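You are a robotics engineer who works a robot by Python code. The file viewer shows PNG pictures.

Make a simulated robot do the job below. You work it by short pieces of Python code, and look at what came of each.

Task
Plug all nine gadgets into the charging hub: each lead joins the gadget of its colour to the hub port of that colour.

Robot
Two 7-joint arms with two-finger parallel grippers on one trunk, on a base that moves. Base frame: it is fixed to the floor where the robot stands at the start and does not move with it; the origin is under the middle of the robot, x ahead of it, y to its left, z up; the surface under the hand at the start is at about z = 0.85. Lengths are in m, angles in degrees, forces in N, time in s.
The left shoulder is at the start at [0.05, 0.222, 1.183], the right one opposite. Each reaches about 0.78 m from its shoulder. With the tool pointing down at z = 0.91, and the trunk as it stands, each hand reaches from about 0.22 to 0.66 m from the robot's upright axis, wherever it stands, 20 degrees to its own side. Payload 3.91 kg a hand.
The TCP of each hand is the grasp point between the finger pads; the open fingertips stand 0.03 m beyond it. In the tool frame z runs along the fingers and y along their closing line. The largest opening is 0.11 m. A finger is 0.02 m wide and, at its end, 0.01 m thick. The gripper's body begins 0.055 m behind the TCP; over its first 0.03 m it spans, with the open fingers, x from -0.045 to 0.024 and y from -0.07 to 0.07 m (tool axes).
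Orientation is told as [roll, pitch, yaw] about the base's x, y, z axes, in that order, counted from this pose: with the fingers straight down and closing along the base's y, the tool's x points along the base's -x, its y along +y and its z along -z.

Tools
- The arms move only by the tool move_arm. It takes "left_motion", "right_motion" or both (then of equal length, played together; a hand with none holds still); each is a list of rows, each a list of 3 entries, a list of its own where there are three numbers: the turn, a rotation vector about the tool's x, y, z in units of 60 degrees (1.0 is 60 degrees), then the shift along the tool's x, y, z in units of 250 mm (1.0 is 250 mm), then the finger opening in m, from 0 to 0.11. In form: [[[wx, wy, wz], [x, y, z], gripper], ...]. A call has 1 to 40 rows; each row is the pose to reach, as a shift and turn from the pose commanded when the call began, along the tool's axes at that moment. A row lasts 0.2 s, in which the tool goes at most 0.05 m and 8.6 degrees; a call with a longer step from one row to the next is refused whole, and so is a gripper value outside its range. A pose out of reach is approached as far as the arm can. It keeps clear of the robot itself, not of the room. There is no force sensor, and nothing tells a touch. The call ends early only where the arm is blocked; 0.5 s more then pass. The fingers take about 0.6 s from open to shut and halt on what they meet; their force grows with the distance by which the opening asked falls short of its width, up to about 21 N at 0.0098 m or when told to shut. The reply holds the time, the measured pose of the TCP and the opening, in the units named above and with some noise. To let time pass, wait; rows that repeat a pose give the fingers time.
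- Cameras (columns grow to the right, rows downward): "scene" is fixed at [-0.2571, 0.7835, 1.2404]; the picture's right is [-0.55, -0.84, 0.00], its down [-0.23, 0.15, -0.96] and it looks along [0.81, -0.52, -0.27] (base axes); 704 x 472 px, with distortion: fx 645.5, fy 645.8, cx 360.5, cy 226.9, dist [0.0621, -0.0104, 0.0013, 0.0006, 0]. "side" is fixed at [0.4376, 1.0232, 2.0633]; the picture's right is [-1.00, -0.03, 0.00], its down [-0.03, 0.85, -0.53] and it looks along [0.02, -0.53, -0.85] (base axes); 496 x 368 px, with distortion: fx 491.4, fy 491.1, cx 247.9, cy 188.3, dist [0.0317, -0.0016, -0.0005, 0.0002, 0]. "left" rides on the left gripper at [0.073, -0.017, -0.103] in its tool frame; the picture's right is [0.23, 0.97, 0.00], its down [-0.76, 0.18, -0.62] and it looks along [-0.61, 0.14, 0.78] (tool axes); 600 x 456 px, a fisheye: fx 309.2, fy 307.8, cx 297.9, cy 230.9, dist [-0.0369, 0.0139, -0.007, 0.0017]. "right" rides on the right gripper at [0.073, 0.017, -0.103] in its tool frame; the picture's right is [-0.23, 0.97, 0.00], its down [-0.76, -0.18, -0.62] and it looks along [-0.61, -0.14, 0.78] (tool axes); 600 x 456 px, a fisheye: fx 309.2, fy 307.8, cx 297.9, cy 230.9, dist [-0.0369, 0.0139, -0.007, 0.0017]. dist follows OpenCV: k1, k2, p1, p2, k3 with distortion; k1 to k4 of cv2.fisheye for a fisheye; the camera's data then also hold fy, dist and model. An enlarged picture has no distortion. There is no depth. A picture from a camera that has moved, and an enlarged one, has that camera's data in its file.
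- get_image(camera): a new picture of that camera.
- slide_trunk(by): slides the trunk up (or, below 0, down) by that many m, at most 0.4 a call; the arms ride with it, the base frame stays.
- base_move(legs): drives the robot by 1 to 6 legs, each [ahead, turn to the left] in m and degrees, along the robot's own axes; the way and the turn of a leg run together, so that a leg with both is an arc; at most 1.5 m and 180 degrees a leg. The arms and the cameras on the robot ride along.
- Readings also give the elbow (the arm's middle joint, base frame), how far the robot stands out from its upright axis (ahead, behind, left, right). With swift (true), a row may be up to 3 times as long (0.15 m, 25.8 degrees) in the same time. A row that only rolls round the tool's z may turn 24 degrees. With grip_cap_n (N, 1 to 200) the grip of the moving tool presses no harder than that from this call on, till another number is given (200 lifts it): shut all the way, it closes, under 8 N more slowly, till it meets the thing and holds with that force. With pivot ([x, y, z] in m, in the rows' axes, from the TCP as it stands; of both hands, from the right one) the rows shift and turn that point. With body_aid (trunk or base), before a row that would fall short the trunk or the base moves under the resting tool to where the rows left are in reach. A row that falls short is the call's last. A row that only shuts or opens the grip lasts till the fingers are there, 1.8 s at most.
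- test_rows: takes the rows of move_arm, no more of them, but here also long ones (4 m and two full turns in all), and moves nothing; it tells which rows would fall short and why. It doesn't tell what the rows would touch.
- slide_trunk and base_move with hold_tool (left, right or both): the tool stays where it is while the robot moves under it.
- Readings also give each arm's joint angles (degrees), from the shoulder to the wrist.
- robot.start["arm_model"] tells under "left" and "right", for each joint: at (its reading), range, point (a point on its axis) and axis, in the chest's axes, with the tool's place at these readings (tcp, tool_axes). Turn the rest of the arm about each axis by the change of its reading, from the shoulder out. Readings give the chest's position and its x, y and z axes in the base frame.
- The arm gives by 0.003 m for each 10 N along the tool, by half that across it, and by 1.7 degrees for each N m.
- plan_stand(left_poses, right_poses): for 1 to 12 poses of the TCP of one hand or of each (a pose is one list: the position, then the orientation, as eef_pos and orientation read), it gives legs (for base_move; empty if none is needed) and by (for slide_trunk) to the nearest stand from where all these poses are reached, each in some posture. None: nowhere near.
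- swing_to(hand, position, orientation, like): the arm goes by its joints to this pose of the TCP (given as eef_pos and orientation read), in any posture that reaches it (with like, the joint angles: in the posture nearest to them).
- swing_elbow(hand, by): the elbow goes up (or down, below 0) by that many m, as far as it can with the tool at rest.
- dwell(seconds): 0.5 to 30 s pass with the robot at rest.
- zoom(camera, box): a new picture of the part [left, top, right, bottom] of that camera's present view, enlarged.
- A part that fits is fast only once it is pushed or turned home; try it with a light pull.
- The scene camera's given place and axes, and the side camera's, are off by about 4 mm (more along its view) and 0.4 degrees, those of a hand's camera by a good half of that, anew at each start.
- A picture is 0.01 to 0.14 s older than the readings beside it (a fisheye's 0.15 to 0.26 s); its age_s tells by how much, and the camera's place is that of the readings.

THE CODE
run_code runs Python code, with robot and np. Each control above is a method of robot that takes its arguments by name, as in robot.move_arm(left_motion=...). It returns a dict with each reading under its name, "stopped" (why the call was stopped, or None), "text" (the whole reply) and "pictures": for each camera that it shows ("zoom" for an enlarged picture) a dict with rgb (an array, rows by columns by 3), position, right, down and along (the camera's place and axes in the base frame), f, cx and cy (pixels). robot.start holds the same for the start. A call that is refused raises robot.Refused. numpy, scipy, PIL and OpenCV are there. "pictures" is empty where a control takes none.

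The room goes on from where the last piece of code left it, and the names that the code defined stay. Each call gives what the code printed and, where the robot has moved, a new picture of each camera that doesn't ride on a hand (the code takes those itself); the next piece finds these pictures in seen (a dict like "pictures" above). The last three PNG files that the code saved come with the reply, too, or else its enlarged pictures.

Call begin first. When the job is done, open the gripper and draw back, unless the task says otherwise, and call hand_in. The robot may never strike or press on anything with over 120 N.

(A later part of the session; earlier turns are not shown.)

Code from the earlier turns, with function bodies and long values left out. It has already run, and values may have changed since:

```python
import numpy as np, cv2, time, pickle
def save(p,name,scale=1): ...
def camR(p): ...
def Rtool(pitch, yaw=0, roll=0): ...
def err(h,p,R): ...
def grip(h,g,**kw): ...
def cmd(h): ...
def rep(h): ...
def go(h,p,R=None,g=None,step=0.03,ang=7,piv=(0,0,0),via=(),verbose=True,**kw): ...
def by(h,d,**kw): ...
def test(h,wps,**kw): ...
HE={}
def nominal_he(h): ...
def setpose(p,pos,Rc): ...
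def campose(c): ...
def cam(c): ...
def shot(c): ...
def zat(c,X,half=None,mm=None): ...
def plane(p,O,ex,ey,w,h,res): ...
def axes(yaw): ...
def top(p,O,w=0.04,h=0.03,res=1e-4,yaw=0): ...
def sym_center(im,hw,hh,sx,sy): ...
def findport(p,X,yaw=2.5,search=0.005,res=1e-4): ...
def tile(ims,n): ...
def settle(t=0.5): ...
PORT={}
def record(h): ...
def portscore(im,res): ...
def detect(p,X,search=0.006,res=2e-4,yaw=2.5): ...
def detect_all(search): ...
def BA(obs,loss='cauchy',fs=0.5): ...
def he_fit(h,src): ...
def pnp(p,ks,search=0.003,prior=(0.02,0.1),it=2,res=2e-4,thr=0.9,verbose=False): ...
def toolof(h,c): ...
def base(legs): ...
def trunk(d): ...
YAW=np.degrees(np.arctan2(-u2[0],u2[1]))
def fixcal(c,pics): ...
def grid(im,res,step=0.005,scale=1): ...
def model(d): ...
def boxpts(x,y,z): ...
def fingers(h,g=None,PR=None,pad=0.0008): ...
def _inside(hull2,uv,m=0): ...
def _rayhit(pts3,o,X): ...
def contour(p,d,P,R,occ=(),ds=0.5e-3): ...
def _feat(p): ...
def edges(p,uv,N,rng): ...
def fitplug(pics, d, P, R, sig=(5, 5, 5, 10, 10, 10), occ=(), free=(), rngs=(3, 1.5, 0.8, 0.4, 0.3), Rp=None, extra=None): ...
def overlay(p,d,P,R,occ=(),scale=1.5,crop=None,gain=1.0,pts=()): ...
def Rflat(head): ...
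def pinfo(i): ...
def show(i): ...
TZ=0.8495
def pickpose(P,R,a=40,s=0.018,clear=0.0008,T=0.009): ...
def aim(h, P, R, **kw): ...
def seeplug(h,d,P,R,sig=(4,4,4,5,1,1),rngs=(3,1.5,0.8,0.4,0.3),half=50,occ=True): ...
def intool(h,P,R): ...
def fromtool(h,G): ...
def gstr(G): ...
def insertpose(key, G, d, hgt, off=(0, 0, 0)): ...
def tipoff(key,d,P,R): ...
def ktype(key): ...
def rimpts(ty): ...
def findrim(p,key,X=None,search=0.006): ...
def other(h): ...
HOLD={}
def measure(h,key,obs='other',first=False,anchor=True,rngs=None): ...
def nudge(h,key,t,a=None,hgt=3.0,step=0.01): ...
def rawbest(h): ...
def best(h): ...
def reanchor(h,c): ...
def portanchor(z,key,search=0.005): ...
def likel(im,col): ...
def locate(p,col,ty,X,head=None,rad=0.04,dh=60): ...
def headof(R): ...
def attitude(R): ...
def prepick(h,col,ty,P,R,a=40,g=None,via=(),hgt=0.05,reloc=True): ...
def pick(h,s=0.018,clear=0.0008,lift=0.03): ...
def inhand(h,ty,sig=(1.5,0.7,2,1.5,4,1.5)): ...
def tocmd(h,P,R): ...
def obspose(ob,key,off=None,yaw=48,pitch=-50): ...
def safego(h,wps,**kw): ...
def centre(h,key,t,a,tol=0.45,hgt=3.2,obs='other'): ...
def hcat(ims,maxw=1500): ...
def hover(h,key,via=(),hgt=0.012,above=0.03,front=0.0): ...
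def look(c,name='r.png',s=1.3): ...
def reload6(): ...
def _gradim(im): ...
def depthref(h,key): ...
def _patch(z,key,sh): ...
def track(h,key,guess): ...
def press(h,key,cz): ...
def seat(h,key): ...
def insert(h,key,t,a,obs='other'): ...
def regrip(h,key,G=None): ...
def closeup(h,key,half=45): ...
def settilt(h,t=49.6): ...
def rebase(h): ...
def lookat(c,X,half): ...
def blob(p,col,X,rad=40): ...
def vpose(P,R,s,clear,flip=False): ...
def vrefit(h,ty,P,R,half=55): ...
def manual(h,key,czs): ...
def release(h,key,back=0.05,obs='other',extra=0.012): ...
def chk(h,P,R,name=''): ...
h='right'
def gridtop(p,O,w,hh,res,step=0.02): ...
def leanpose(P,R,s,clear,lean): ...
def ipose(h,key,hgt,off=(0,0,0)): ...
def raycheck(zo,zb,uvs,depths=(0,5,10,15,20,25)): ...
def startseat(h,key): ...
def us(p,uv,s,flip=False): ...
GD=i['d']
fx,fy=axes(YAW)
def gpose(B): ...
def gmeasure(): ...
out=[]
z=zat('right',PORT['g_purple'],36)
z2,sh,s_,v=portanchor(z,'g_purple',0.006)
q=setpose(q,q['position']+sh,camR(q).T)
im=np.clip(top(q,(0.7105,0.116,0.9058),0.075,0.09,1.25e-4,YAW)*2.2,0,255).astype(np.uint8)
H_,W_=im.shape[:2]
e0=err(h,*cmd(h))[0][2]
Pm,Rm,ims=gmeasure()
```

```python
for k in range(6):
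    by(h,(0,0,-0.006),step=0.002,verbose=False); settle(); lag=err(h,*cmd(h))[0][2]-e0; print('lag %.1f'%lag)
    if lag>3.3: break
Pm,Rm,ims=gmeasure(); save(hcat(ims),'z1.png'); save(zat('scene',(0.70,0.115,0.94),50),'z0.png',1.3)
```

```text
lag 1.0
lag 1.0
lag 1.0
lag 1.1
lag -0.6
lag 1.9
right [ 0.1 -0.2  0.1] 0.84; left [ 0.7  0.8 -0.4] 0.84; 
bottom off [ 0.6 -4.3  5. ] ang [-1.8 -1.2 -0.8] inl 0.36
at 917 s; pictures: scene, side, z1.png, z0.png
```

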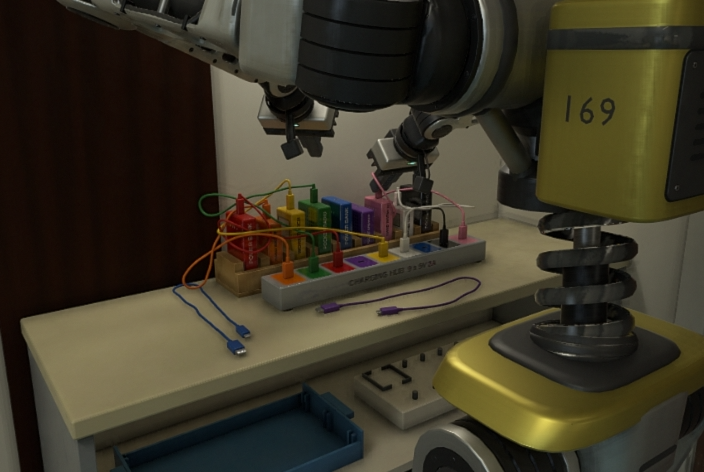

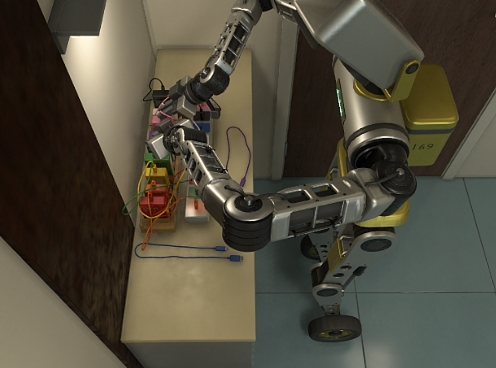

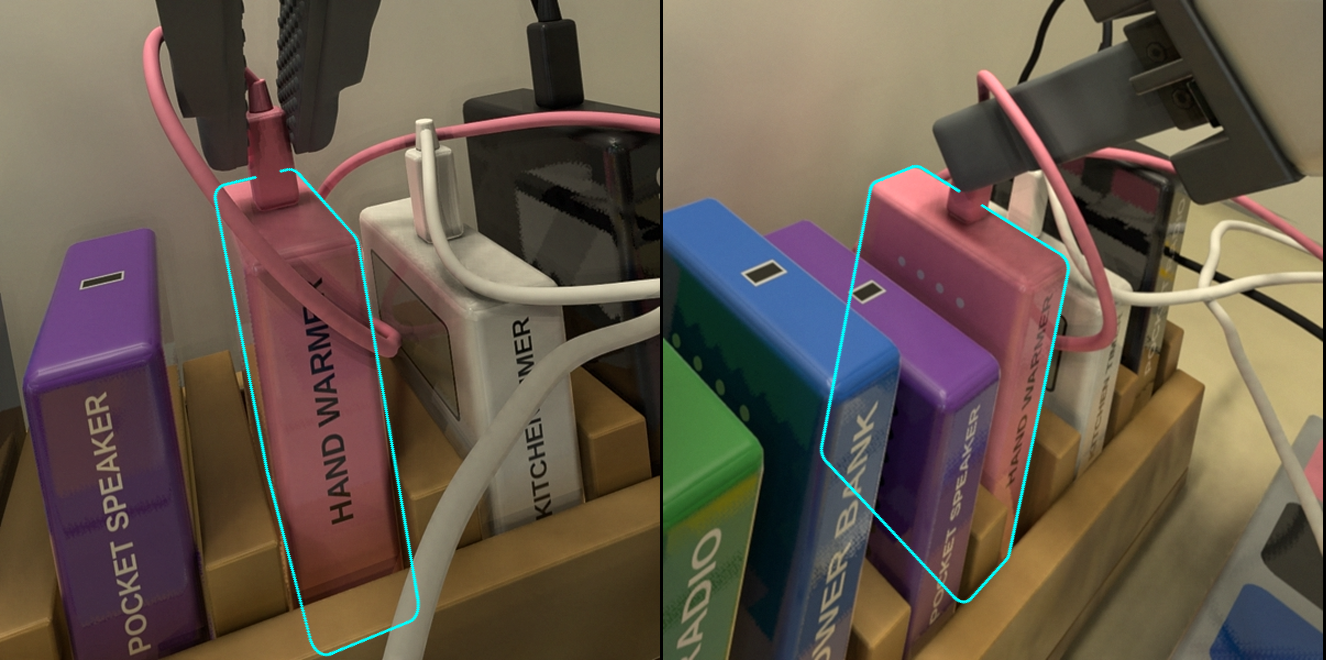

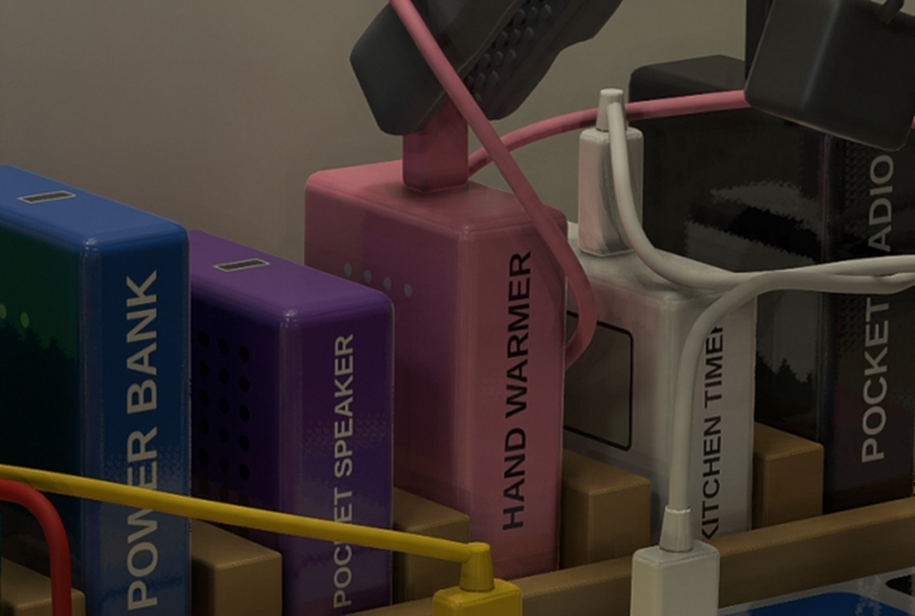

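```python
for k in range(4):
    by(h,(0,0,-0.0022),step=0.0012,verbose=False); settle(); lag=err(h,*cmd(h))[0][2]-e0; print('lag %.1f'%lag)
    if lag>3.5: break
Pm,Rm,ims=gmeasure(); print('top',Pm-Rm[:,2]*GD['L']*1e-3,PORT['g_pink'])
Xt=PORT['g_pink']+[-0.008,0.008,0.035]
def three(X,s=1.0):
    b=lambda a:np.clip(a*1.6,0,255).astype(np.uint8)
    return hcat([b(zat('scene',X,int(26*s))['rgb'][:,100:604]),b(zat('left',X,int(42*s))['rgb'][::-1,::-1][64:536,50:550]),b(zat('right',X,int(75*s))['rgb'][::-1,::-1][64:536,50:550])])
save(three(Xt),'z0.png')
```

```text
lag 1.6
lag 1.8
lag 4.1
right [ 0.2 -0.1  0.4] 0.82; left [ 0.6  0.9 -0.6] 0.81; 
bottom off [-0.3 -3.2  0. ] ang [-1.7 -0.5 -0.3] inl 0.46
top [0.7094 0.1158 0.9581] [0.7105 0.116  0.9581]
at 920 s; pictures: scene, side, z0.png
```

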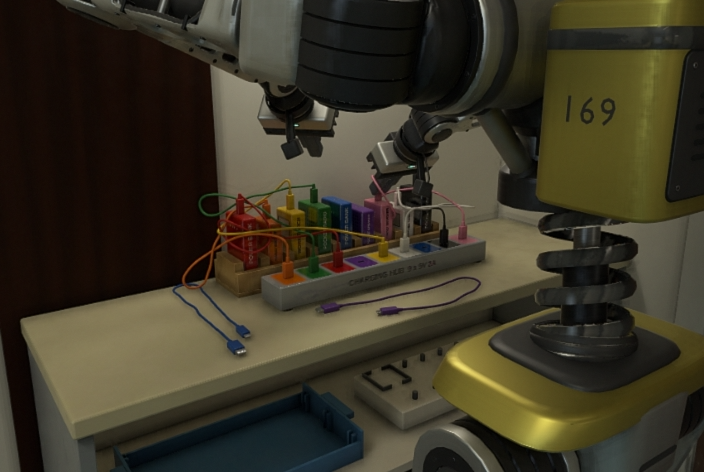

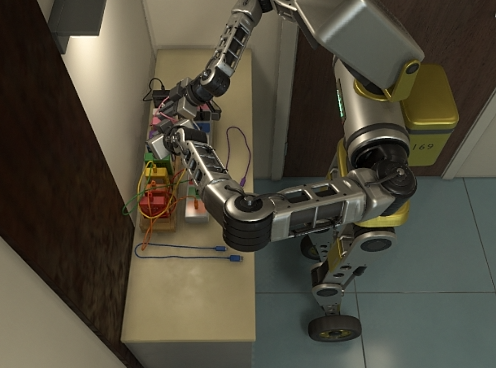

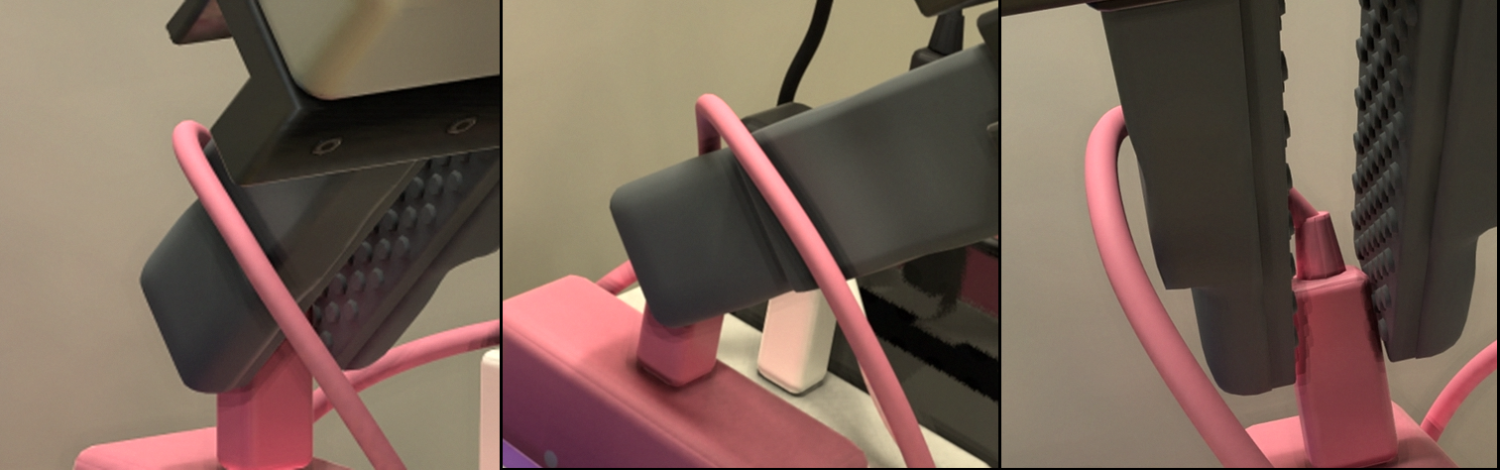

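```python
by(h,(0,0,0.002),step=0.002,verbose=False); print(grip(h,0.02)); settle(); out=[]
for k in range(2):
    by(h,(-0.007,0,-0.001),step=0.003,verbose=False); settle(); out.append(three(Xt+[-0.005,0,-0.004],1.25))
save(tile(out,1),'z0.png')
```

```text
0.0196
at 925 s; pictures: scene, side, z0.png
```

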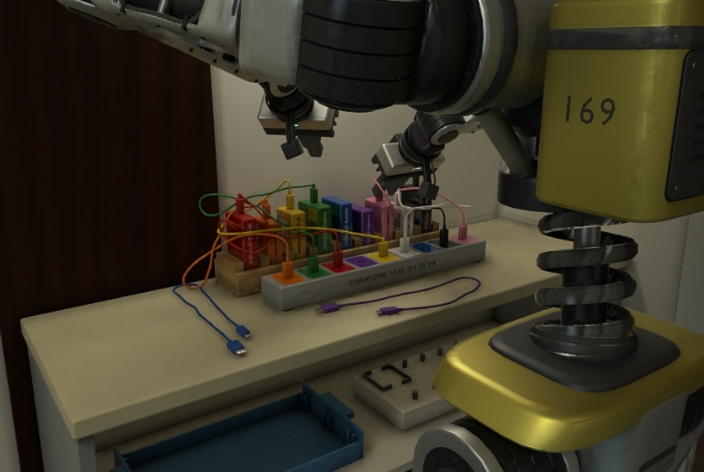

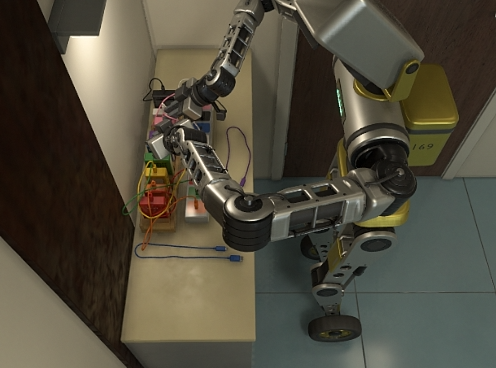

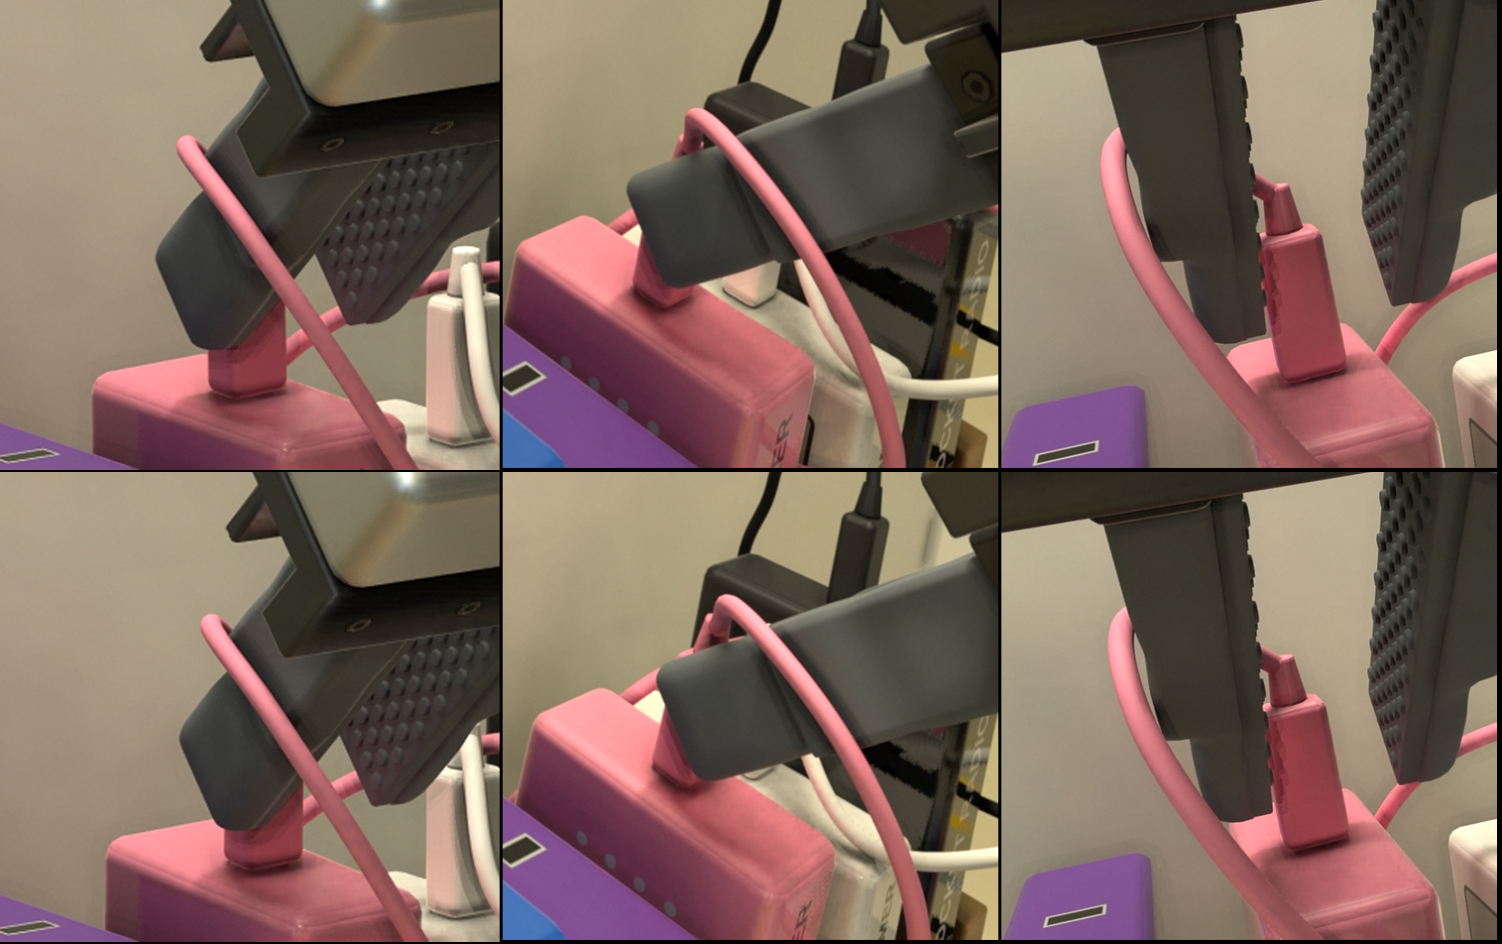

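```python
by(h,(0.013,0,0.001),step=0.003); settle()
save(three(Xt+[-0.005,0,-0.004],1.25),'z0.png')
OBS=cmd('left'); Xs=PORT['g_pink']+[0,0.008,0.042]
Ro=Rtool(-25,-75); Po=Xs+np.array([-0.005,0.17,0.12])-Ro@HE['left'][0]; print(Po,Po+0.03*Ro[:,2]); print(test('left',[(Po,Ro)]))
save(np.clip(zat('side',Xs,16)['rgb']*1.3,0,255),'z1.png',1.5)
```

```text
right cmd [0.6885 0.1157 0.9961] [ -2.  -48.8   0.9] err [-0.15  0.26  2.91] [-0.11  0.51 -0.24] gap 0.0196 q [  83.5   46.5 -104.3  111.1   27.7  -66.1   88.6] elb [ 0.43 -0.13  1.21]
[0.7485 0.1931 1.059 ] [0.7518 0.1808 1.0318]
left hand would fall short: row 6 (row 6: the arm is stretched; short by 0.003 m and 1.0 degrees; no clear posture reaches the last pose from here; it does with the base 0.1 m ahead and 0.0 to the left; it does with the tool turned by [-8.0, -12.0, 4.0] degrees about the base axes; with body_aid the robot looks for a place from which the rows are in reach)
at 927 s; pictures: scene, side, z0.png, z1.png
```

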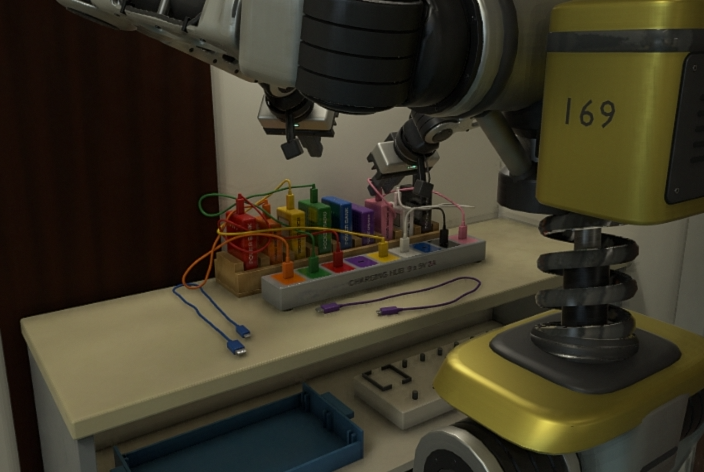

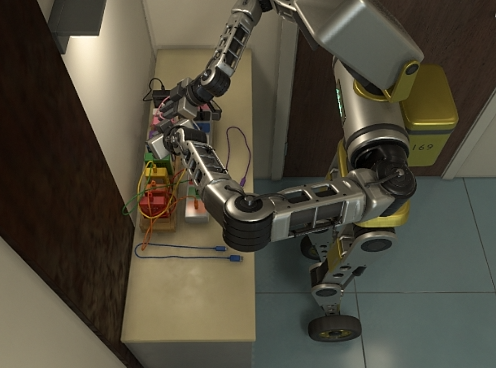

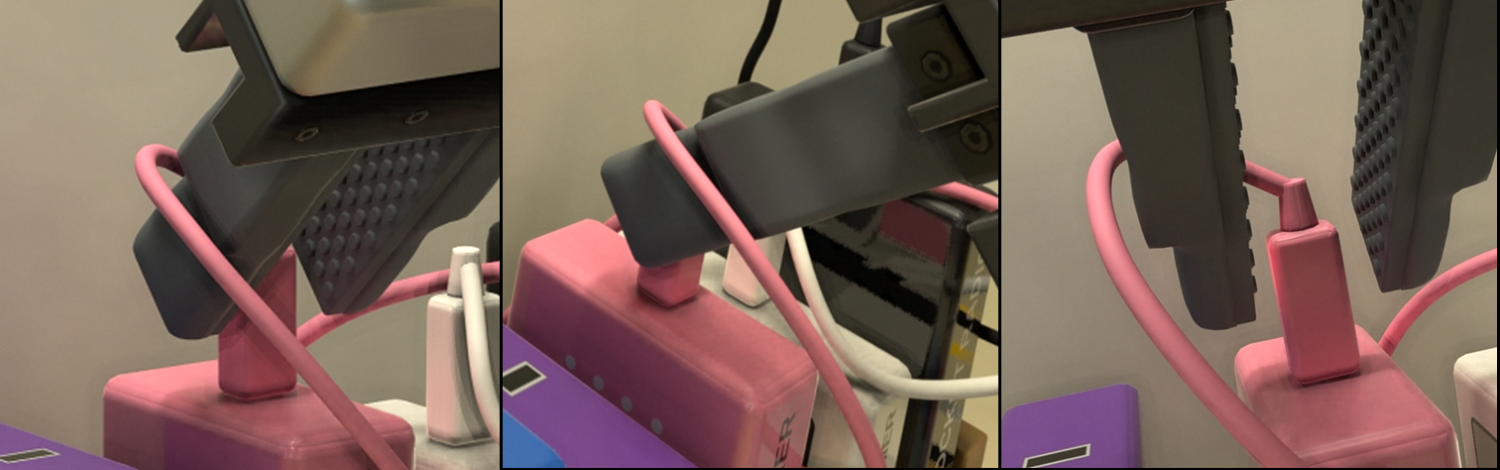

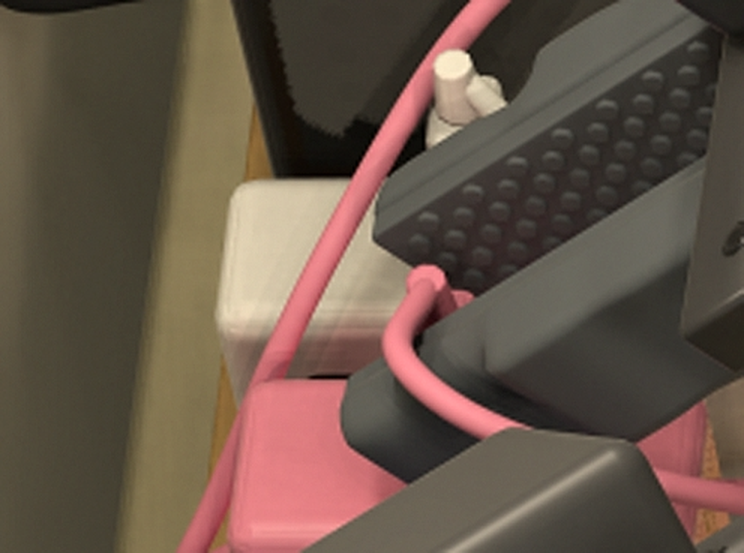

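```python
piv=np.array([-0.011,0.010,0.018]); Pc,Rc=cmd(h); C0=Pc+Rc@piv; print(C0,best(h)[0]+best(h)[1]@piv)
out=[]
for pit,dx in ((-30,0.0),(-10,-0.002)):
    Rn=Rtool(pit,1); tg=C0+[dx,-0.001,0.0005]-Rn@piv
    tx=test(h,[(tg,Rn)],piv=piv)
    if 'every row' not in tx: print(tx); break
    go(h,tg,Rn,piv=piv,ang=3); settle(); out.append(three(Xt+[-0.003,0,-0.004],1.25))
save(tile(out,1),'z0.png')
```

```text
[0.7093 0.1254 0.9923] [0.7079 0.1261 0.9948]
right cmd [0.691  0.1141 1.0029] [  0. -30.   1.] err [ 0.3  -1.11  1.33] [-0.27  0.5  -0.15] gap 0.0196 q [  88.6   44.8 -100.8  101.8   58.6  -65.7   68.5] elb [ 0.44 -0.12  1.23]
right cmd [0.6936 0.1142 1.0086] [ -0. -10.   1.] err [ 2.14 -0.09  1.9 ] [-0.4   0.49 -0.27] gap 0.0196 q [ 91.1  37.2 -98.7  84.1  84.1 -76.2  50.6] elb [ 0.46 -0.09  1.24]
at 931 s; pictures: scene, side, z0.png
```

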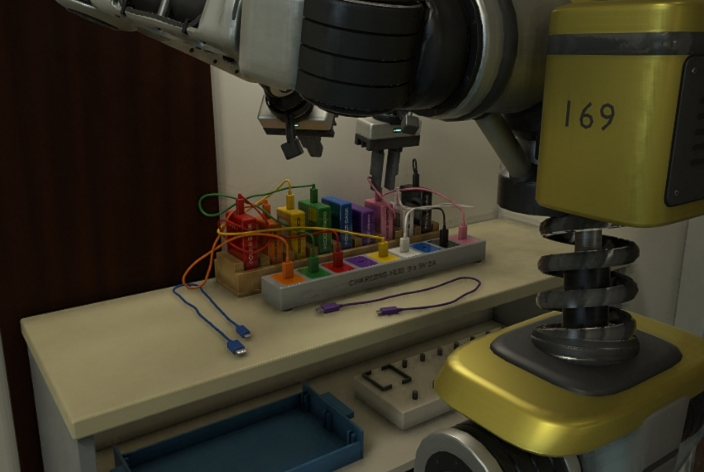

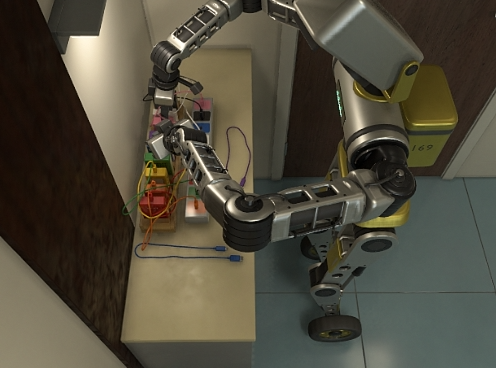

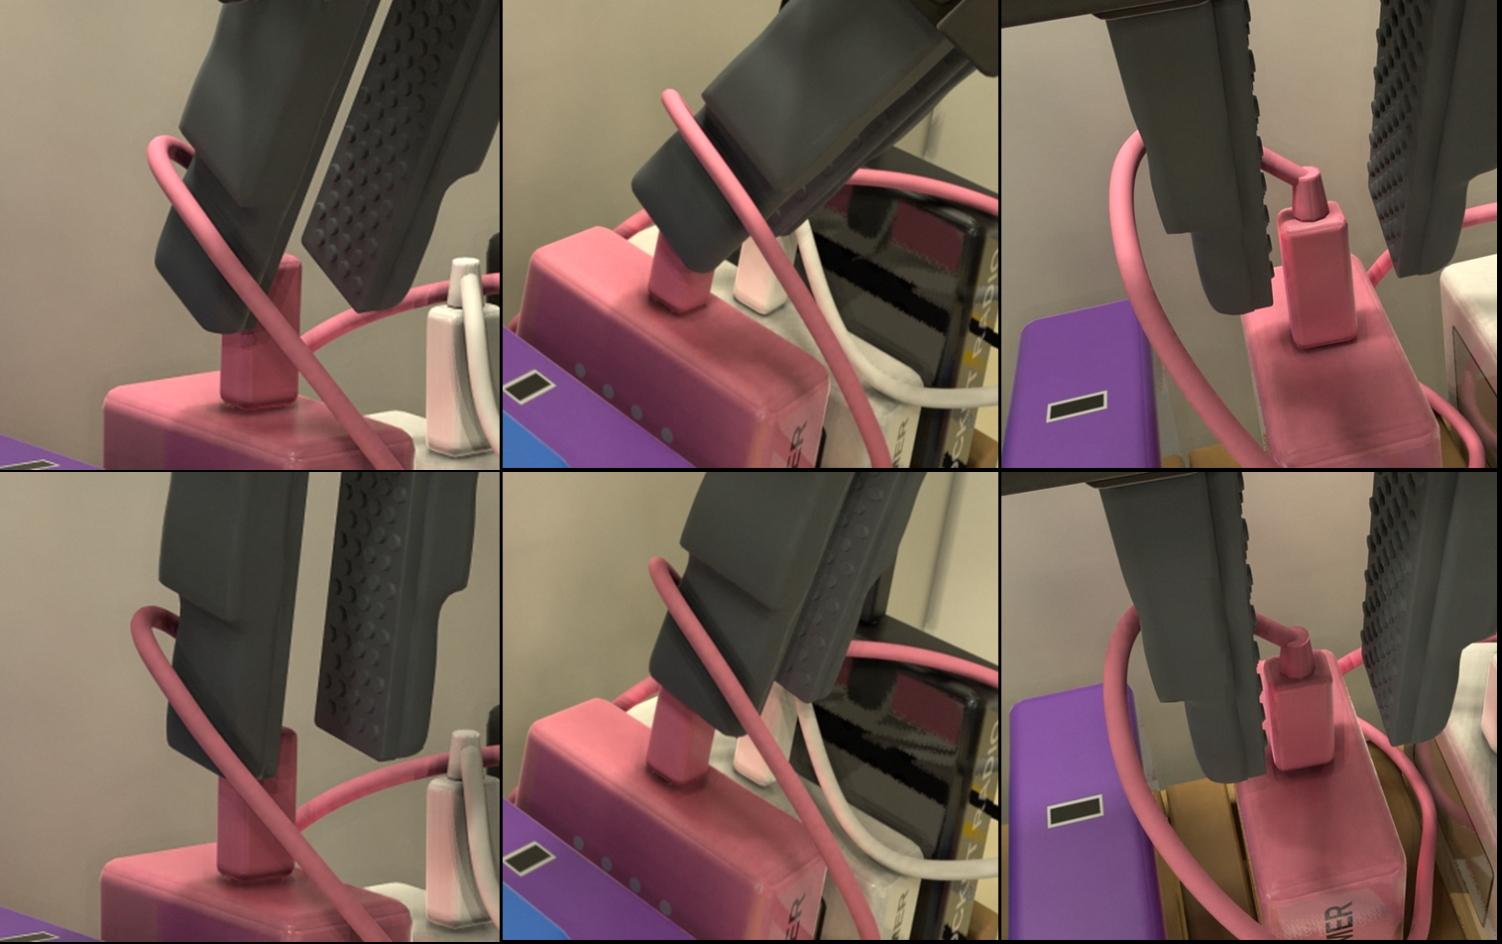

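```python
out=[]
for dv in ((-0.005,-0.002,0.001),(-0.004,-0.005,0.001)):
    by(h,dv,step=0.002); settle(); out.append(three(Xt+[-0.003,0,-0.004],1.25))
save(tile(out,1),'z0.png')
```

```text
right cmd [0.6886 0.1122 1.0096] [ -0. -10.   1.] err [ 1.24 -1.29  3.1 ] [-0.01  0.8  -0.  ] gap 0.0196 q [ 91.1  38.2 -98.5  85.4  84.3 -76.5  50.8] elb [ 0.46 -0.1   1.24]
right cmd [0.6846 0.1072 1.0106] [ -0. -10.   1.] err [ 1.34 -0.69  1.2 ] [-0.01  0.9  -0.1 ] gap 0.0196 q [ 91.2  39.5 -98.5  86.9  84.1 -76.6  51. ] elb [ 0.46 -0.1   1.24]
at 934 s; pictures: scene, side, z0.png
```

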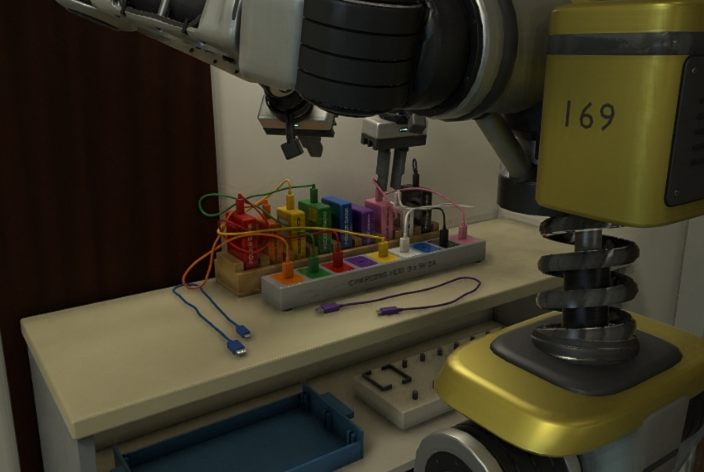

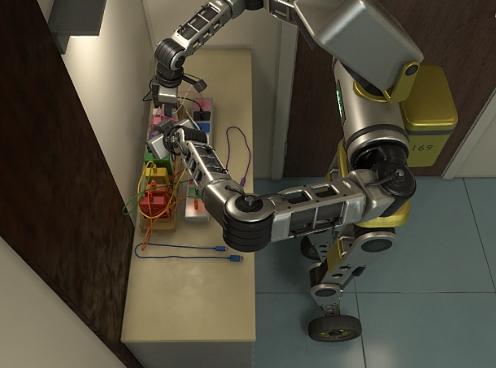

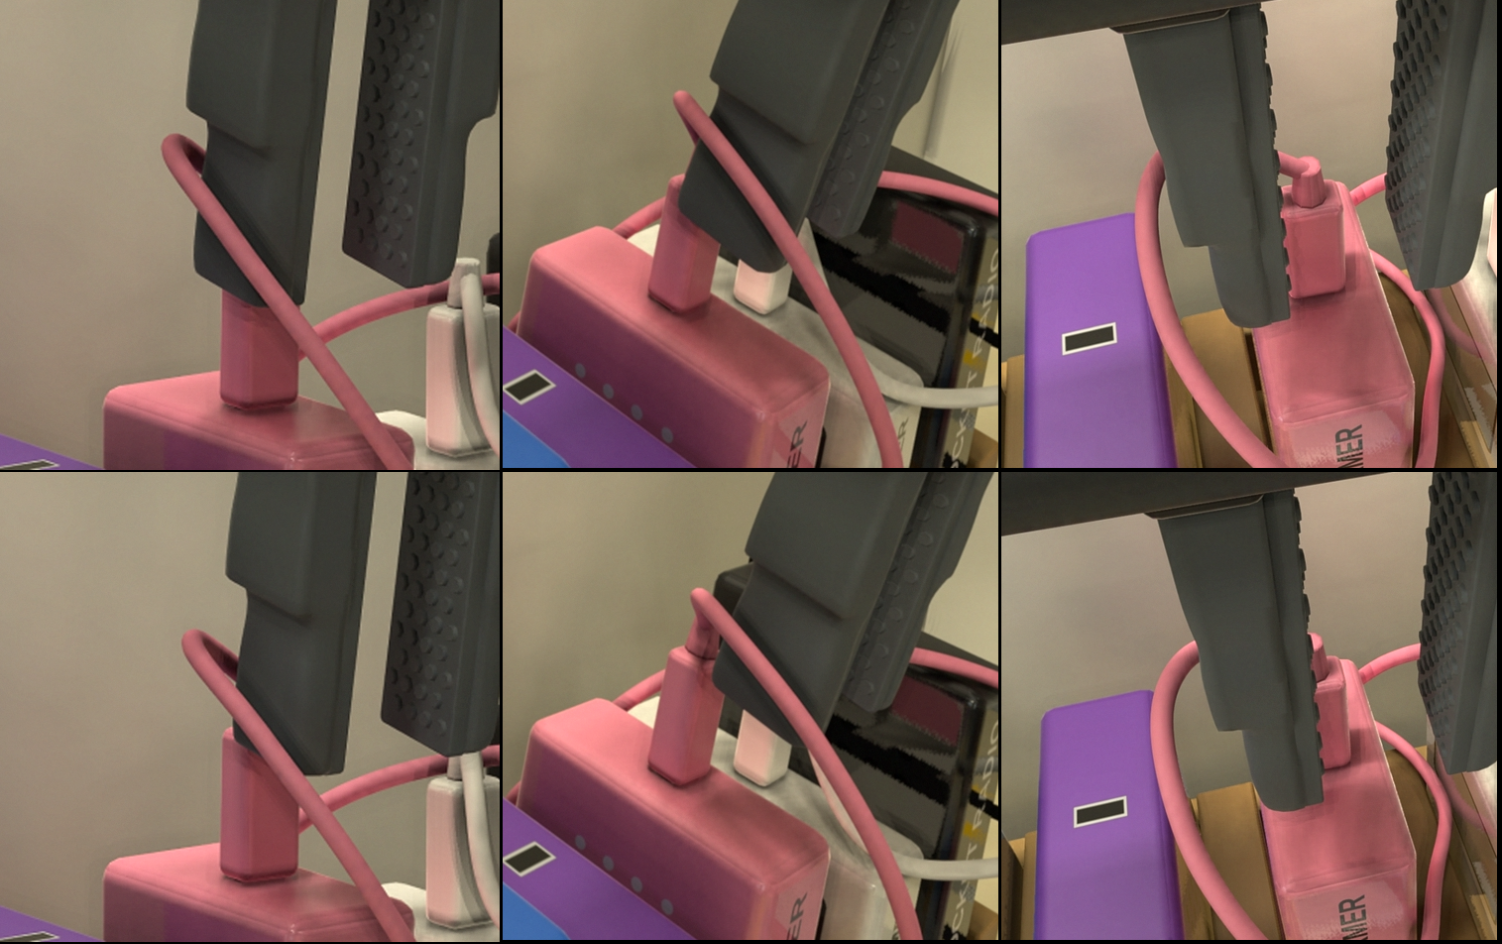

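```python
out=[]
for dv in ((-0.002,-0.007,0.003),(0.0,-0.003,0.012)):
    by(h,dv,step=0.002); settle(); out.append(three(Xt+[-0.003,0,-0.004],1.25))
save(tile(out,1),'z0.png')
```

```text
right cmd [0.6826 0.1002 1.0136] [ -0. -10.   1.] err [-1.76  0.21  1.8 ] [-0.01  0.8  -0.  ] gap 0.0196 q [ 91.5  40.8 -98.3  88.1  84.2 -76.9  50.8] elb [ 0.46 -0.11  1.24]
right cmd [0.6826 0.0972 1.0256] [  0. -10.   1.] err [ 0.14 -1.39  1.2 ] [-0.02  0.9  -0.  ] gap 0.0196 q [ 92.5  41.4 -97.6  88.3  84.9 -78.2  50.1] elb [ 0.45 -0.11  1.24]
at 938 s; pictures: scene, side, z0.png
```

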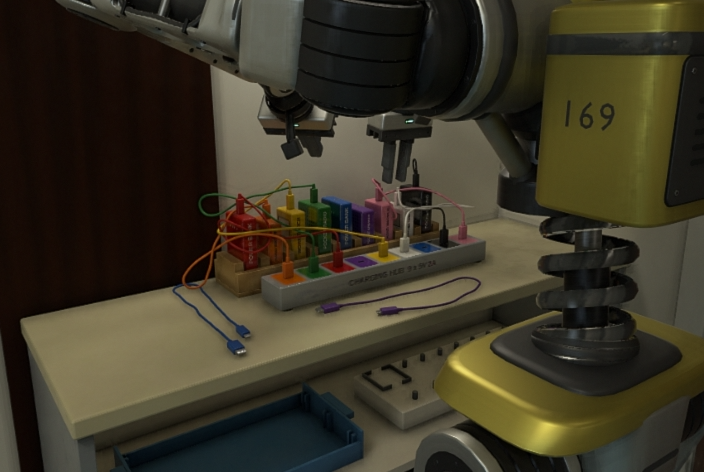

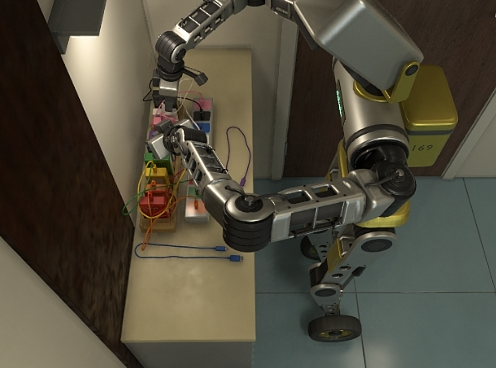

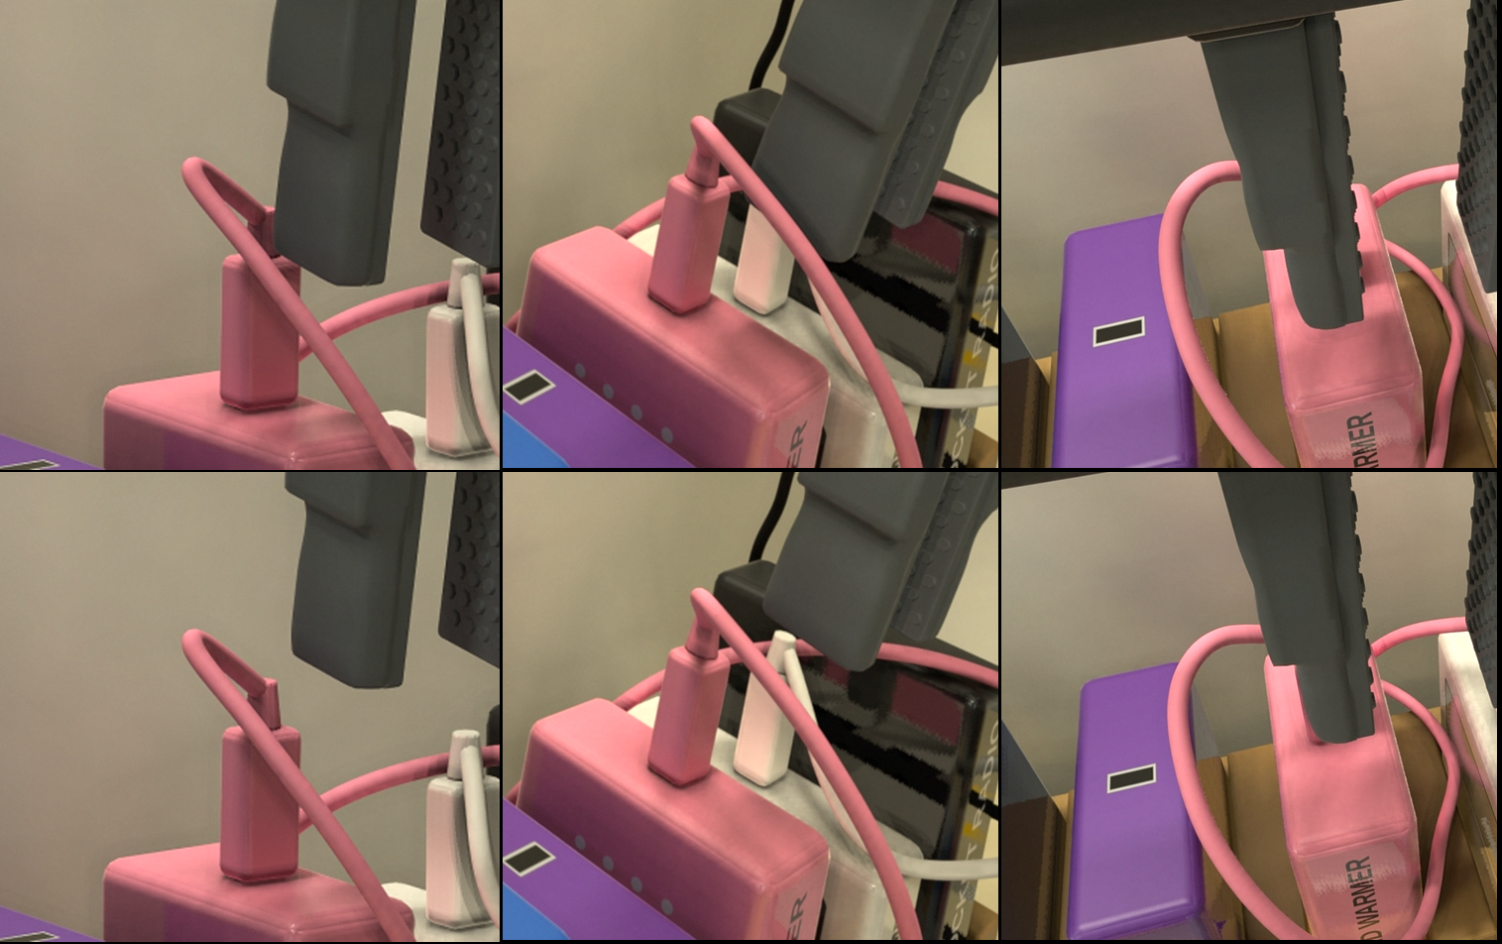

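```python
by(h,(-0.015,0,0.03),step=0.01,verbose=False)
Pv=PORT['g_pink']+np.array([-0.085,0.0,0.075]); safego(h,[(Pv+[0.01,0,0.015],Rtool(-35,2)),(Pv,Rtool(-55,2.5))],step=0.015,ang=6); settle()
b=lambda a:np.clip(a*1.6,0,255).astype(np.uint8)
ims=[b(zat(h,PORT[k]+[0,0,0.006],26)['rgb'][::-1,::-1]) for k in('g_pink','g_white')]+[b(zat('left',PORT['g_pink']+[0,0,0.006],20)['rgb'][::-1,::-1])]
save(hcat(ims),'z0.png',0.8); save(shot('right')['rgb'][::-1,::-1],'r.png',1.5)
```

```text
right cmd [0.6255 0.116  1.0331] [ -0.  -55.    2.5] err [-0.57 -0.08  2.12] [-0.14  0.49 -0.46] gap 0.0196 q [  85.9   54.5 -106.3  130.1   18.7  -73.4   94.7] elb [ 0.41 -0.16  1.22]
at 942 s; pictures: scene, side, z0.png, r.png
```

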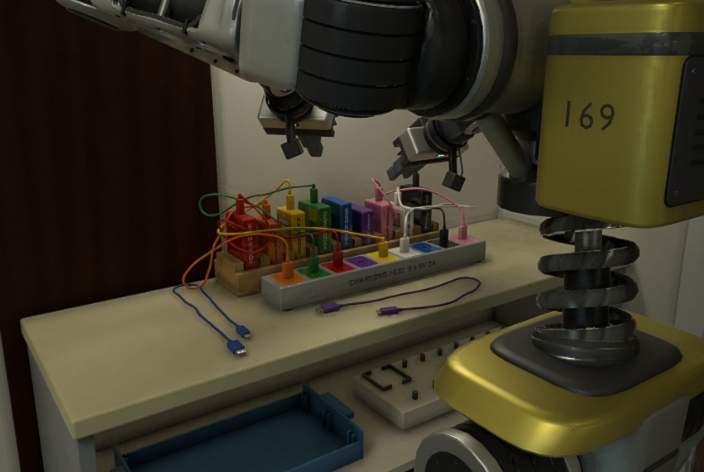

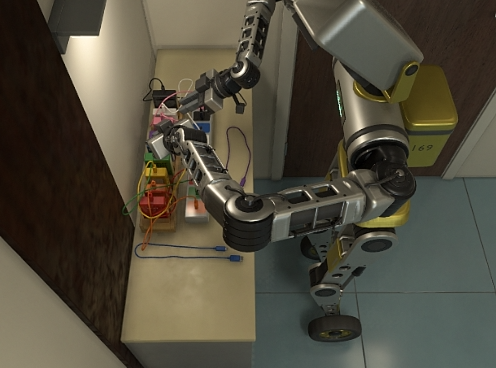

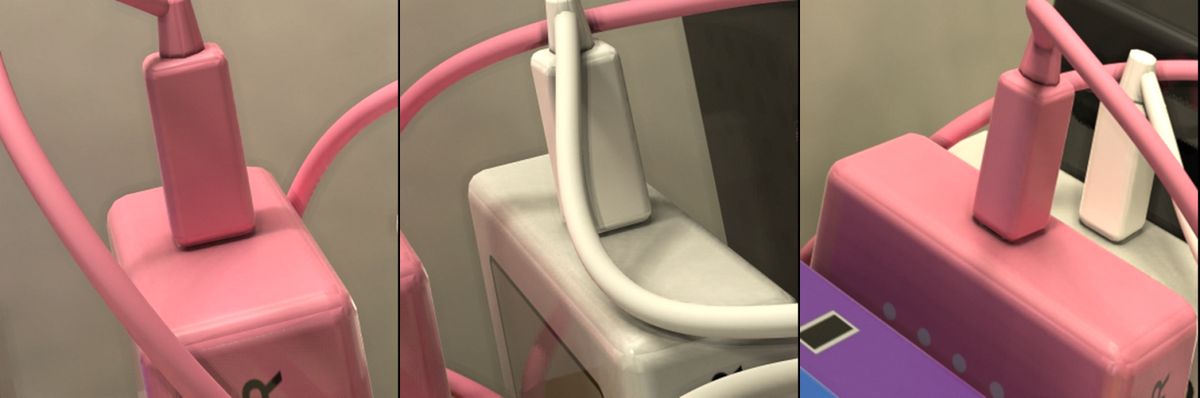

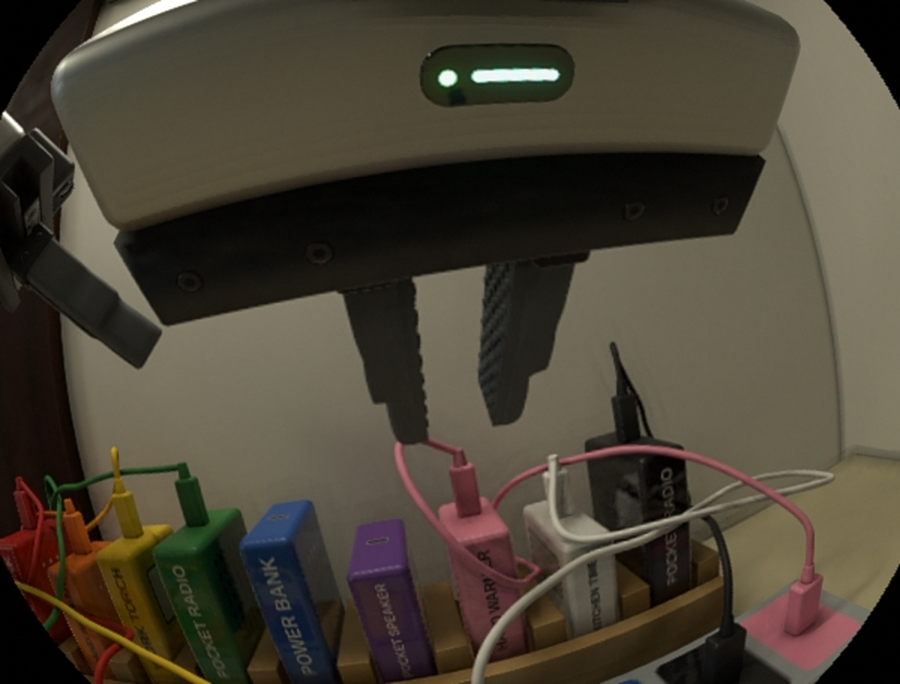

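```python
Po,Ro=obspose('right','g_blue',off=(-0.12,0.24,0.13)); print(Po)
safego('right',[(np.array([0.62,0.08,1.08]),Rtool(-50,20)),(Po,Ro)],g=0.0)
h='left'
safego(h,[(np.array([0.60,0.36,1.13]),Rtool(-30,-30)),(np.array([0.53,0.47,1.06]),Rtool(0,0)),(np.array([0.54,0.475,0.98]),Rtool(15,0))],g=0.05); settle()
save(shot('left')['rgb'][::-1,::-1],'l.png',1.5)
zs=zat('side',(0.62,0.42,0.88),75); save(zs,'z0.png',1.8)
z=zat(h,(0.52,0.47,TZ),90); P,R=locate(z,'blue','C',(0.53,0.462),180,0.025); PA,RA=locate(z,'blue','A',(0.489,0.49),180,0.025)
```

```text
[0.6864 0.0521 1.0915]
right cmd [0.6864 0.0521 1.0915] [ -0. -50.  48.] err [0.29 0.6  2.71] [-0.24  0.92 -0.49] gap 0.0002 q [ 101.4   68.5 -107.1  101.6  109.2  -35.4  -21. ] elb [ 0.35 -0.2   1.25]
left cmd [0.54  0.475 0.98 ] [ 0. 15.  0.] err [ 0.   2.1 -1. ] [-0.1  -0.4  -0.37] gap 0.0506 q [ 105.7   34.6 -125.6   98.1  112.8  -71.7   48.4] elb [0.42 0.67 1.29]
located blue C [0.51   0.4675 0.854 ] head 180 score 0.85
located blue A [0.4705 0.494  0.854 ] head 180 score 0.94
at 948 s; pictures: scene, side, l.png, z0.png
```

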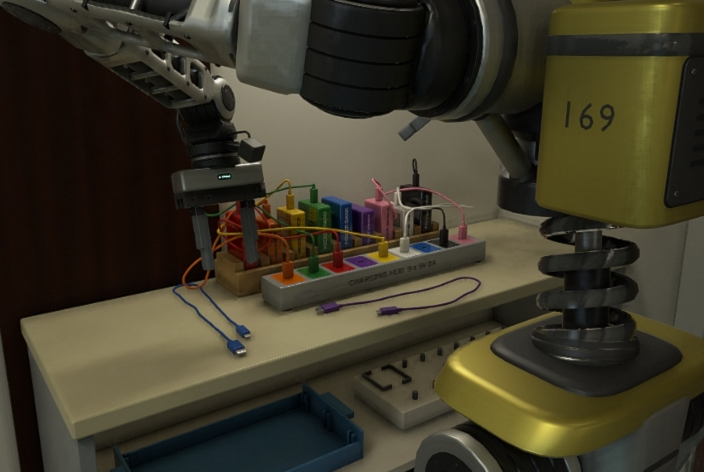

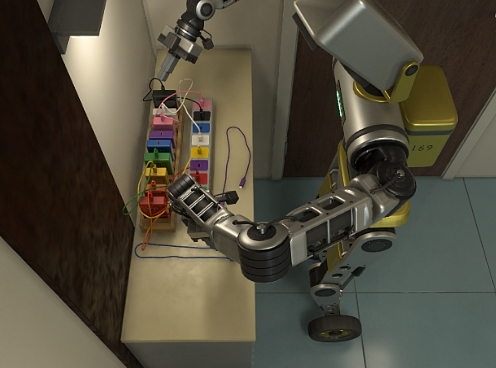

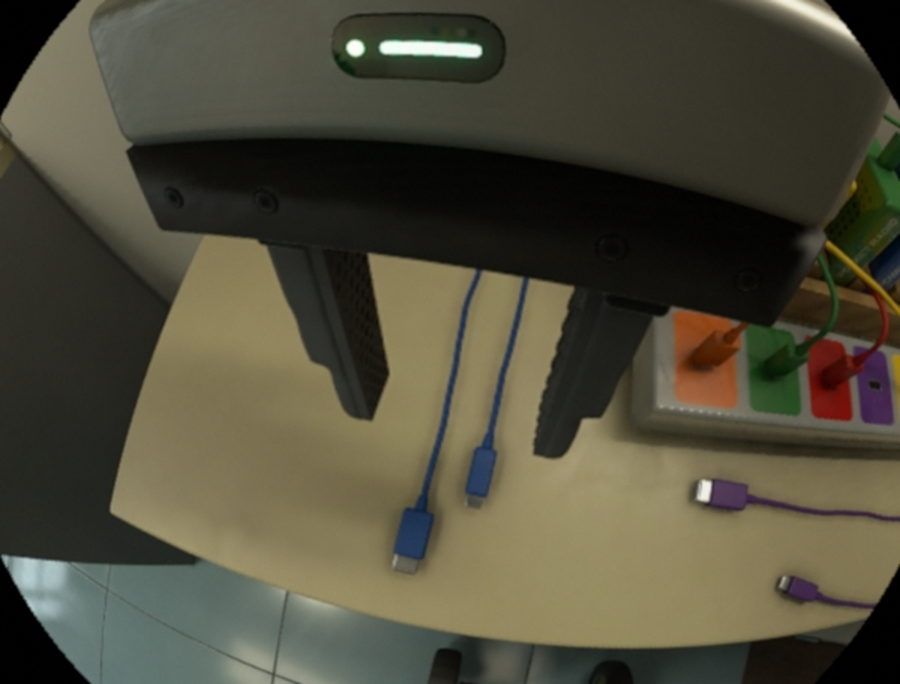

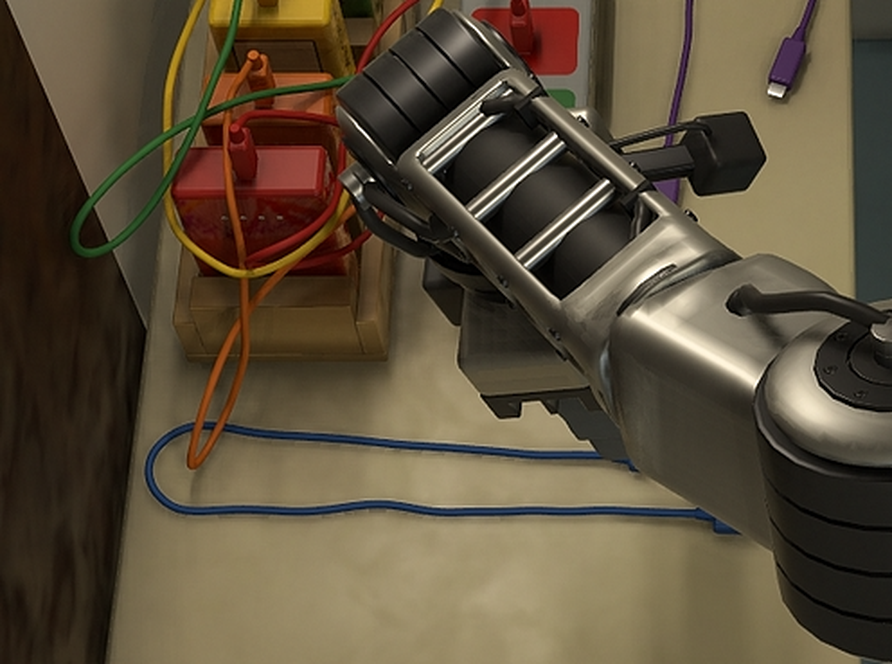

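```python
ov=prepick(h,'blue','C',P,R,a=40,g=0.022); ov=pick(h); save(ov,'z1.png'); print(gstr(HOLD[h])); rep(h)
safego(h,[(cmd(h)[0]+[-0.02,0,0.05],Rtool(10,0))],step=0.015,ang=6); settle()
save(zat('scene',(0.58,0.47,0.91),90),'z0.png',1.5)
```

```text
left cmd [0.5431 0.4656 0.9286] [ 0.2 40.   0.1] err [-0.35  2.1   1.8 ] [-0.06 -0.29 -0.52] gap 0.0407 q [  90.8   20.8 -124.9   68.   128.9  -91.3   32.3] elb [0.46 0.61 1.23]
located blue C [0.5095 0.467  0.854 ] head 180.0 score 0.96
[0.5087 0.4674 0.8533] head 179.4 rise 2.4 roll 2.2 x [-0.7   0.36  0.77 -0.68  2.43 -2.19] sd [0.76 0.07 0.15 0.19 1.12 0.86] n 172 inl 0.96 med 0.026
[0.5097 0.4675 0.8557] head 179.4 rise 2.1 roll 0.8 x [ 2.42  0.25 -0.89  0.04 -0.38  1.38] sd [0.52 0.05 0.11 0.18 0.75 0.9 ] n 174 inl 0.94 med 0.019
[0.5094 0.4669 0.8561] head 179.4 rise 1.7 roll -0.2 x [ 0.41 -0.63  0.34  0.   -0.37  1.02] sd [0.48 0.06 0.11 0.19 0.73 0.89] n 175 inl 0.95 med 0.024
last step [-0.5  0.4 -2.2]
gap 0.011
in hand [ 6.48 -0.07 39.14] tilt 51.4 side 0.1 twist -0.4 gap 0.011 x [-0.44 -0.07  0.13 -0.12 -0.34 -0.39] sd [0.88 0.12 0.23 0.54 1.17 1.32] n 71 inl 0.99 med 0.010
in hand [ 6.48 -0.07 39.14] tilt 51.4 side 0.0 twist 0.0
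left cmd [0.5431 0.4657 0.9091] [ 0.2 40.1 -0.2] err [-1.33  0.49 -0.46] [-0.24 -0.2  -0.67] gap 0.011 q [  85.8   20.7 -121.    65.3  124.4  -91.9   32.2] elb [0.46 0.61 1.2 ]
left cmd [0.5231 0.4657 0.9591] [ 0. 10.  0.] err [-0.53  2.39  1.94] [-0.2  -0.3  -0.67] gap 0.011 q [ 103.    37.4 -123.4  105.9  102.9  -67.8   56.8] elb [0.42 0.68 1.28]
at 958 s; pictures: scene, side, z1.png, z0.png
```

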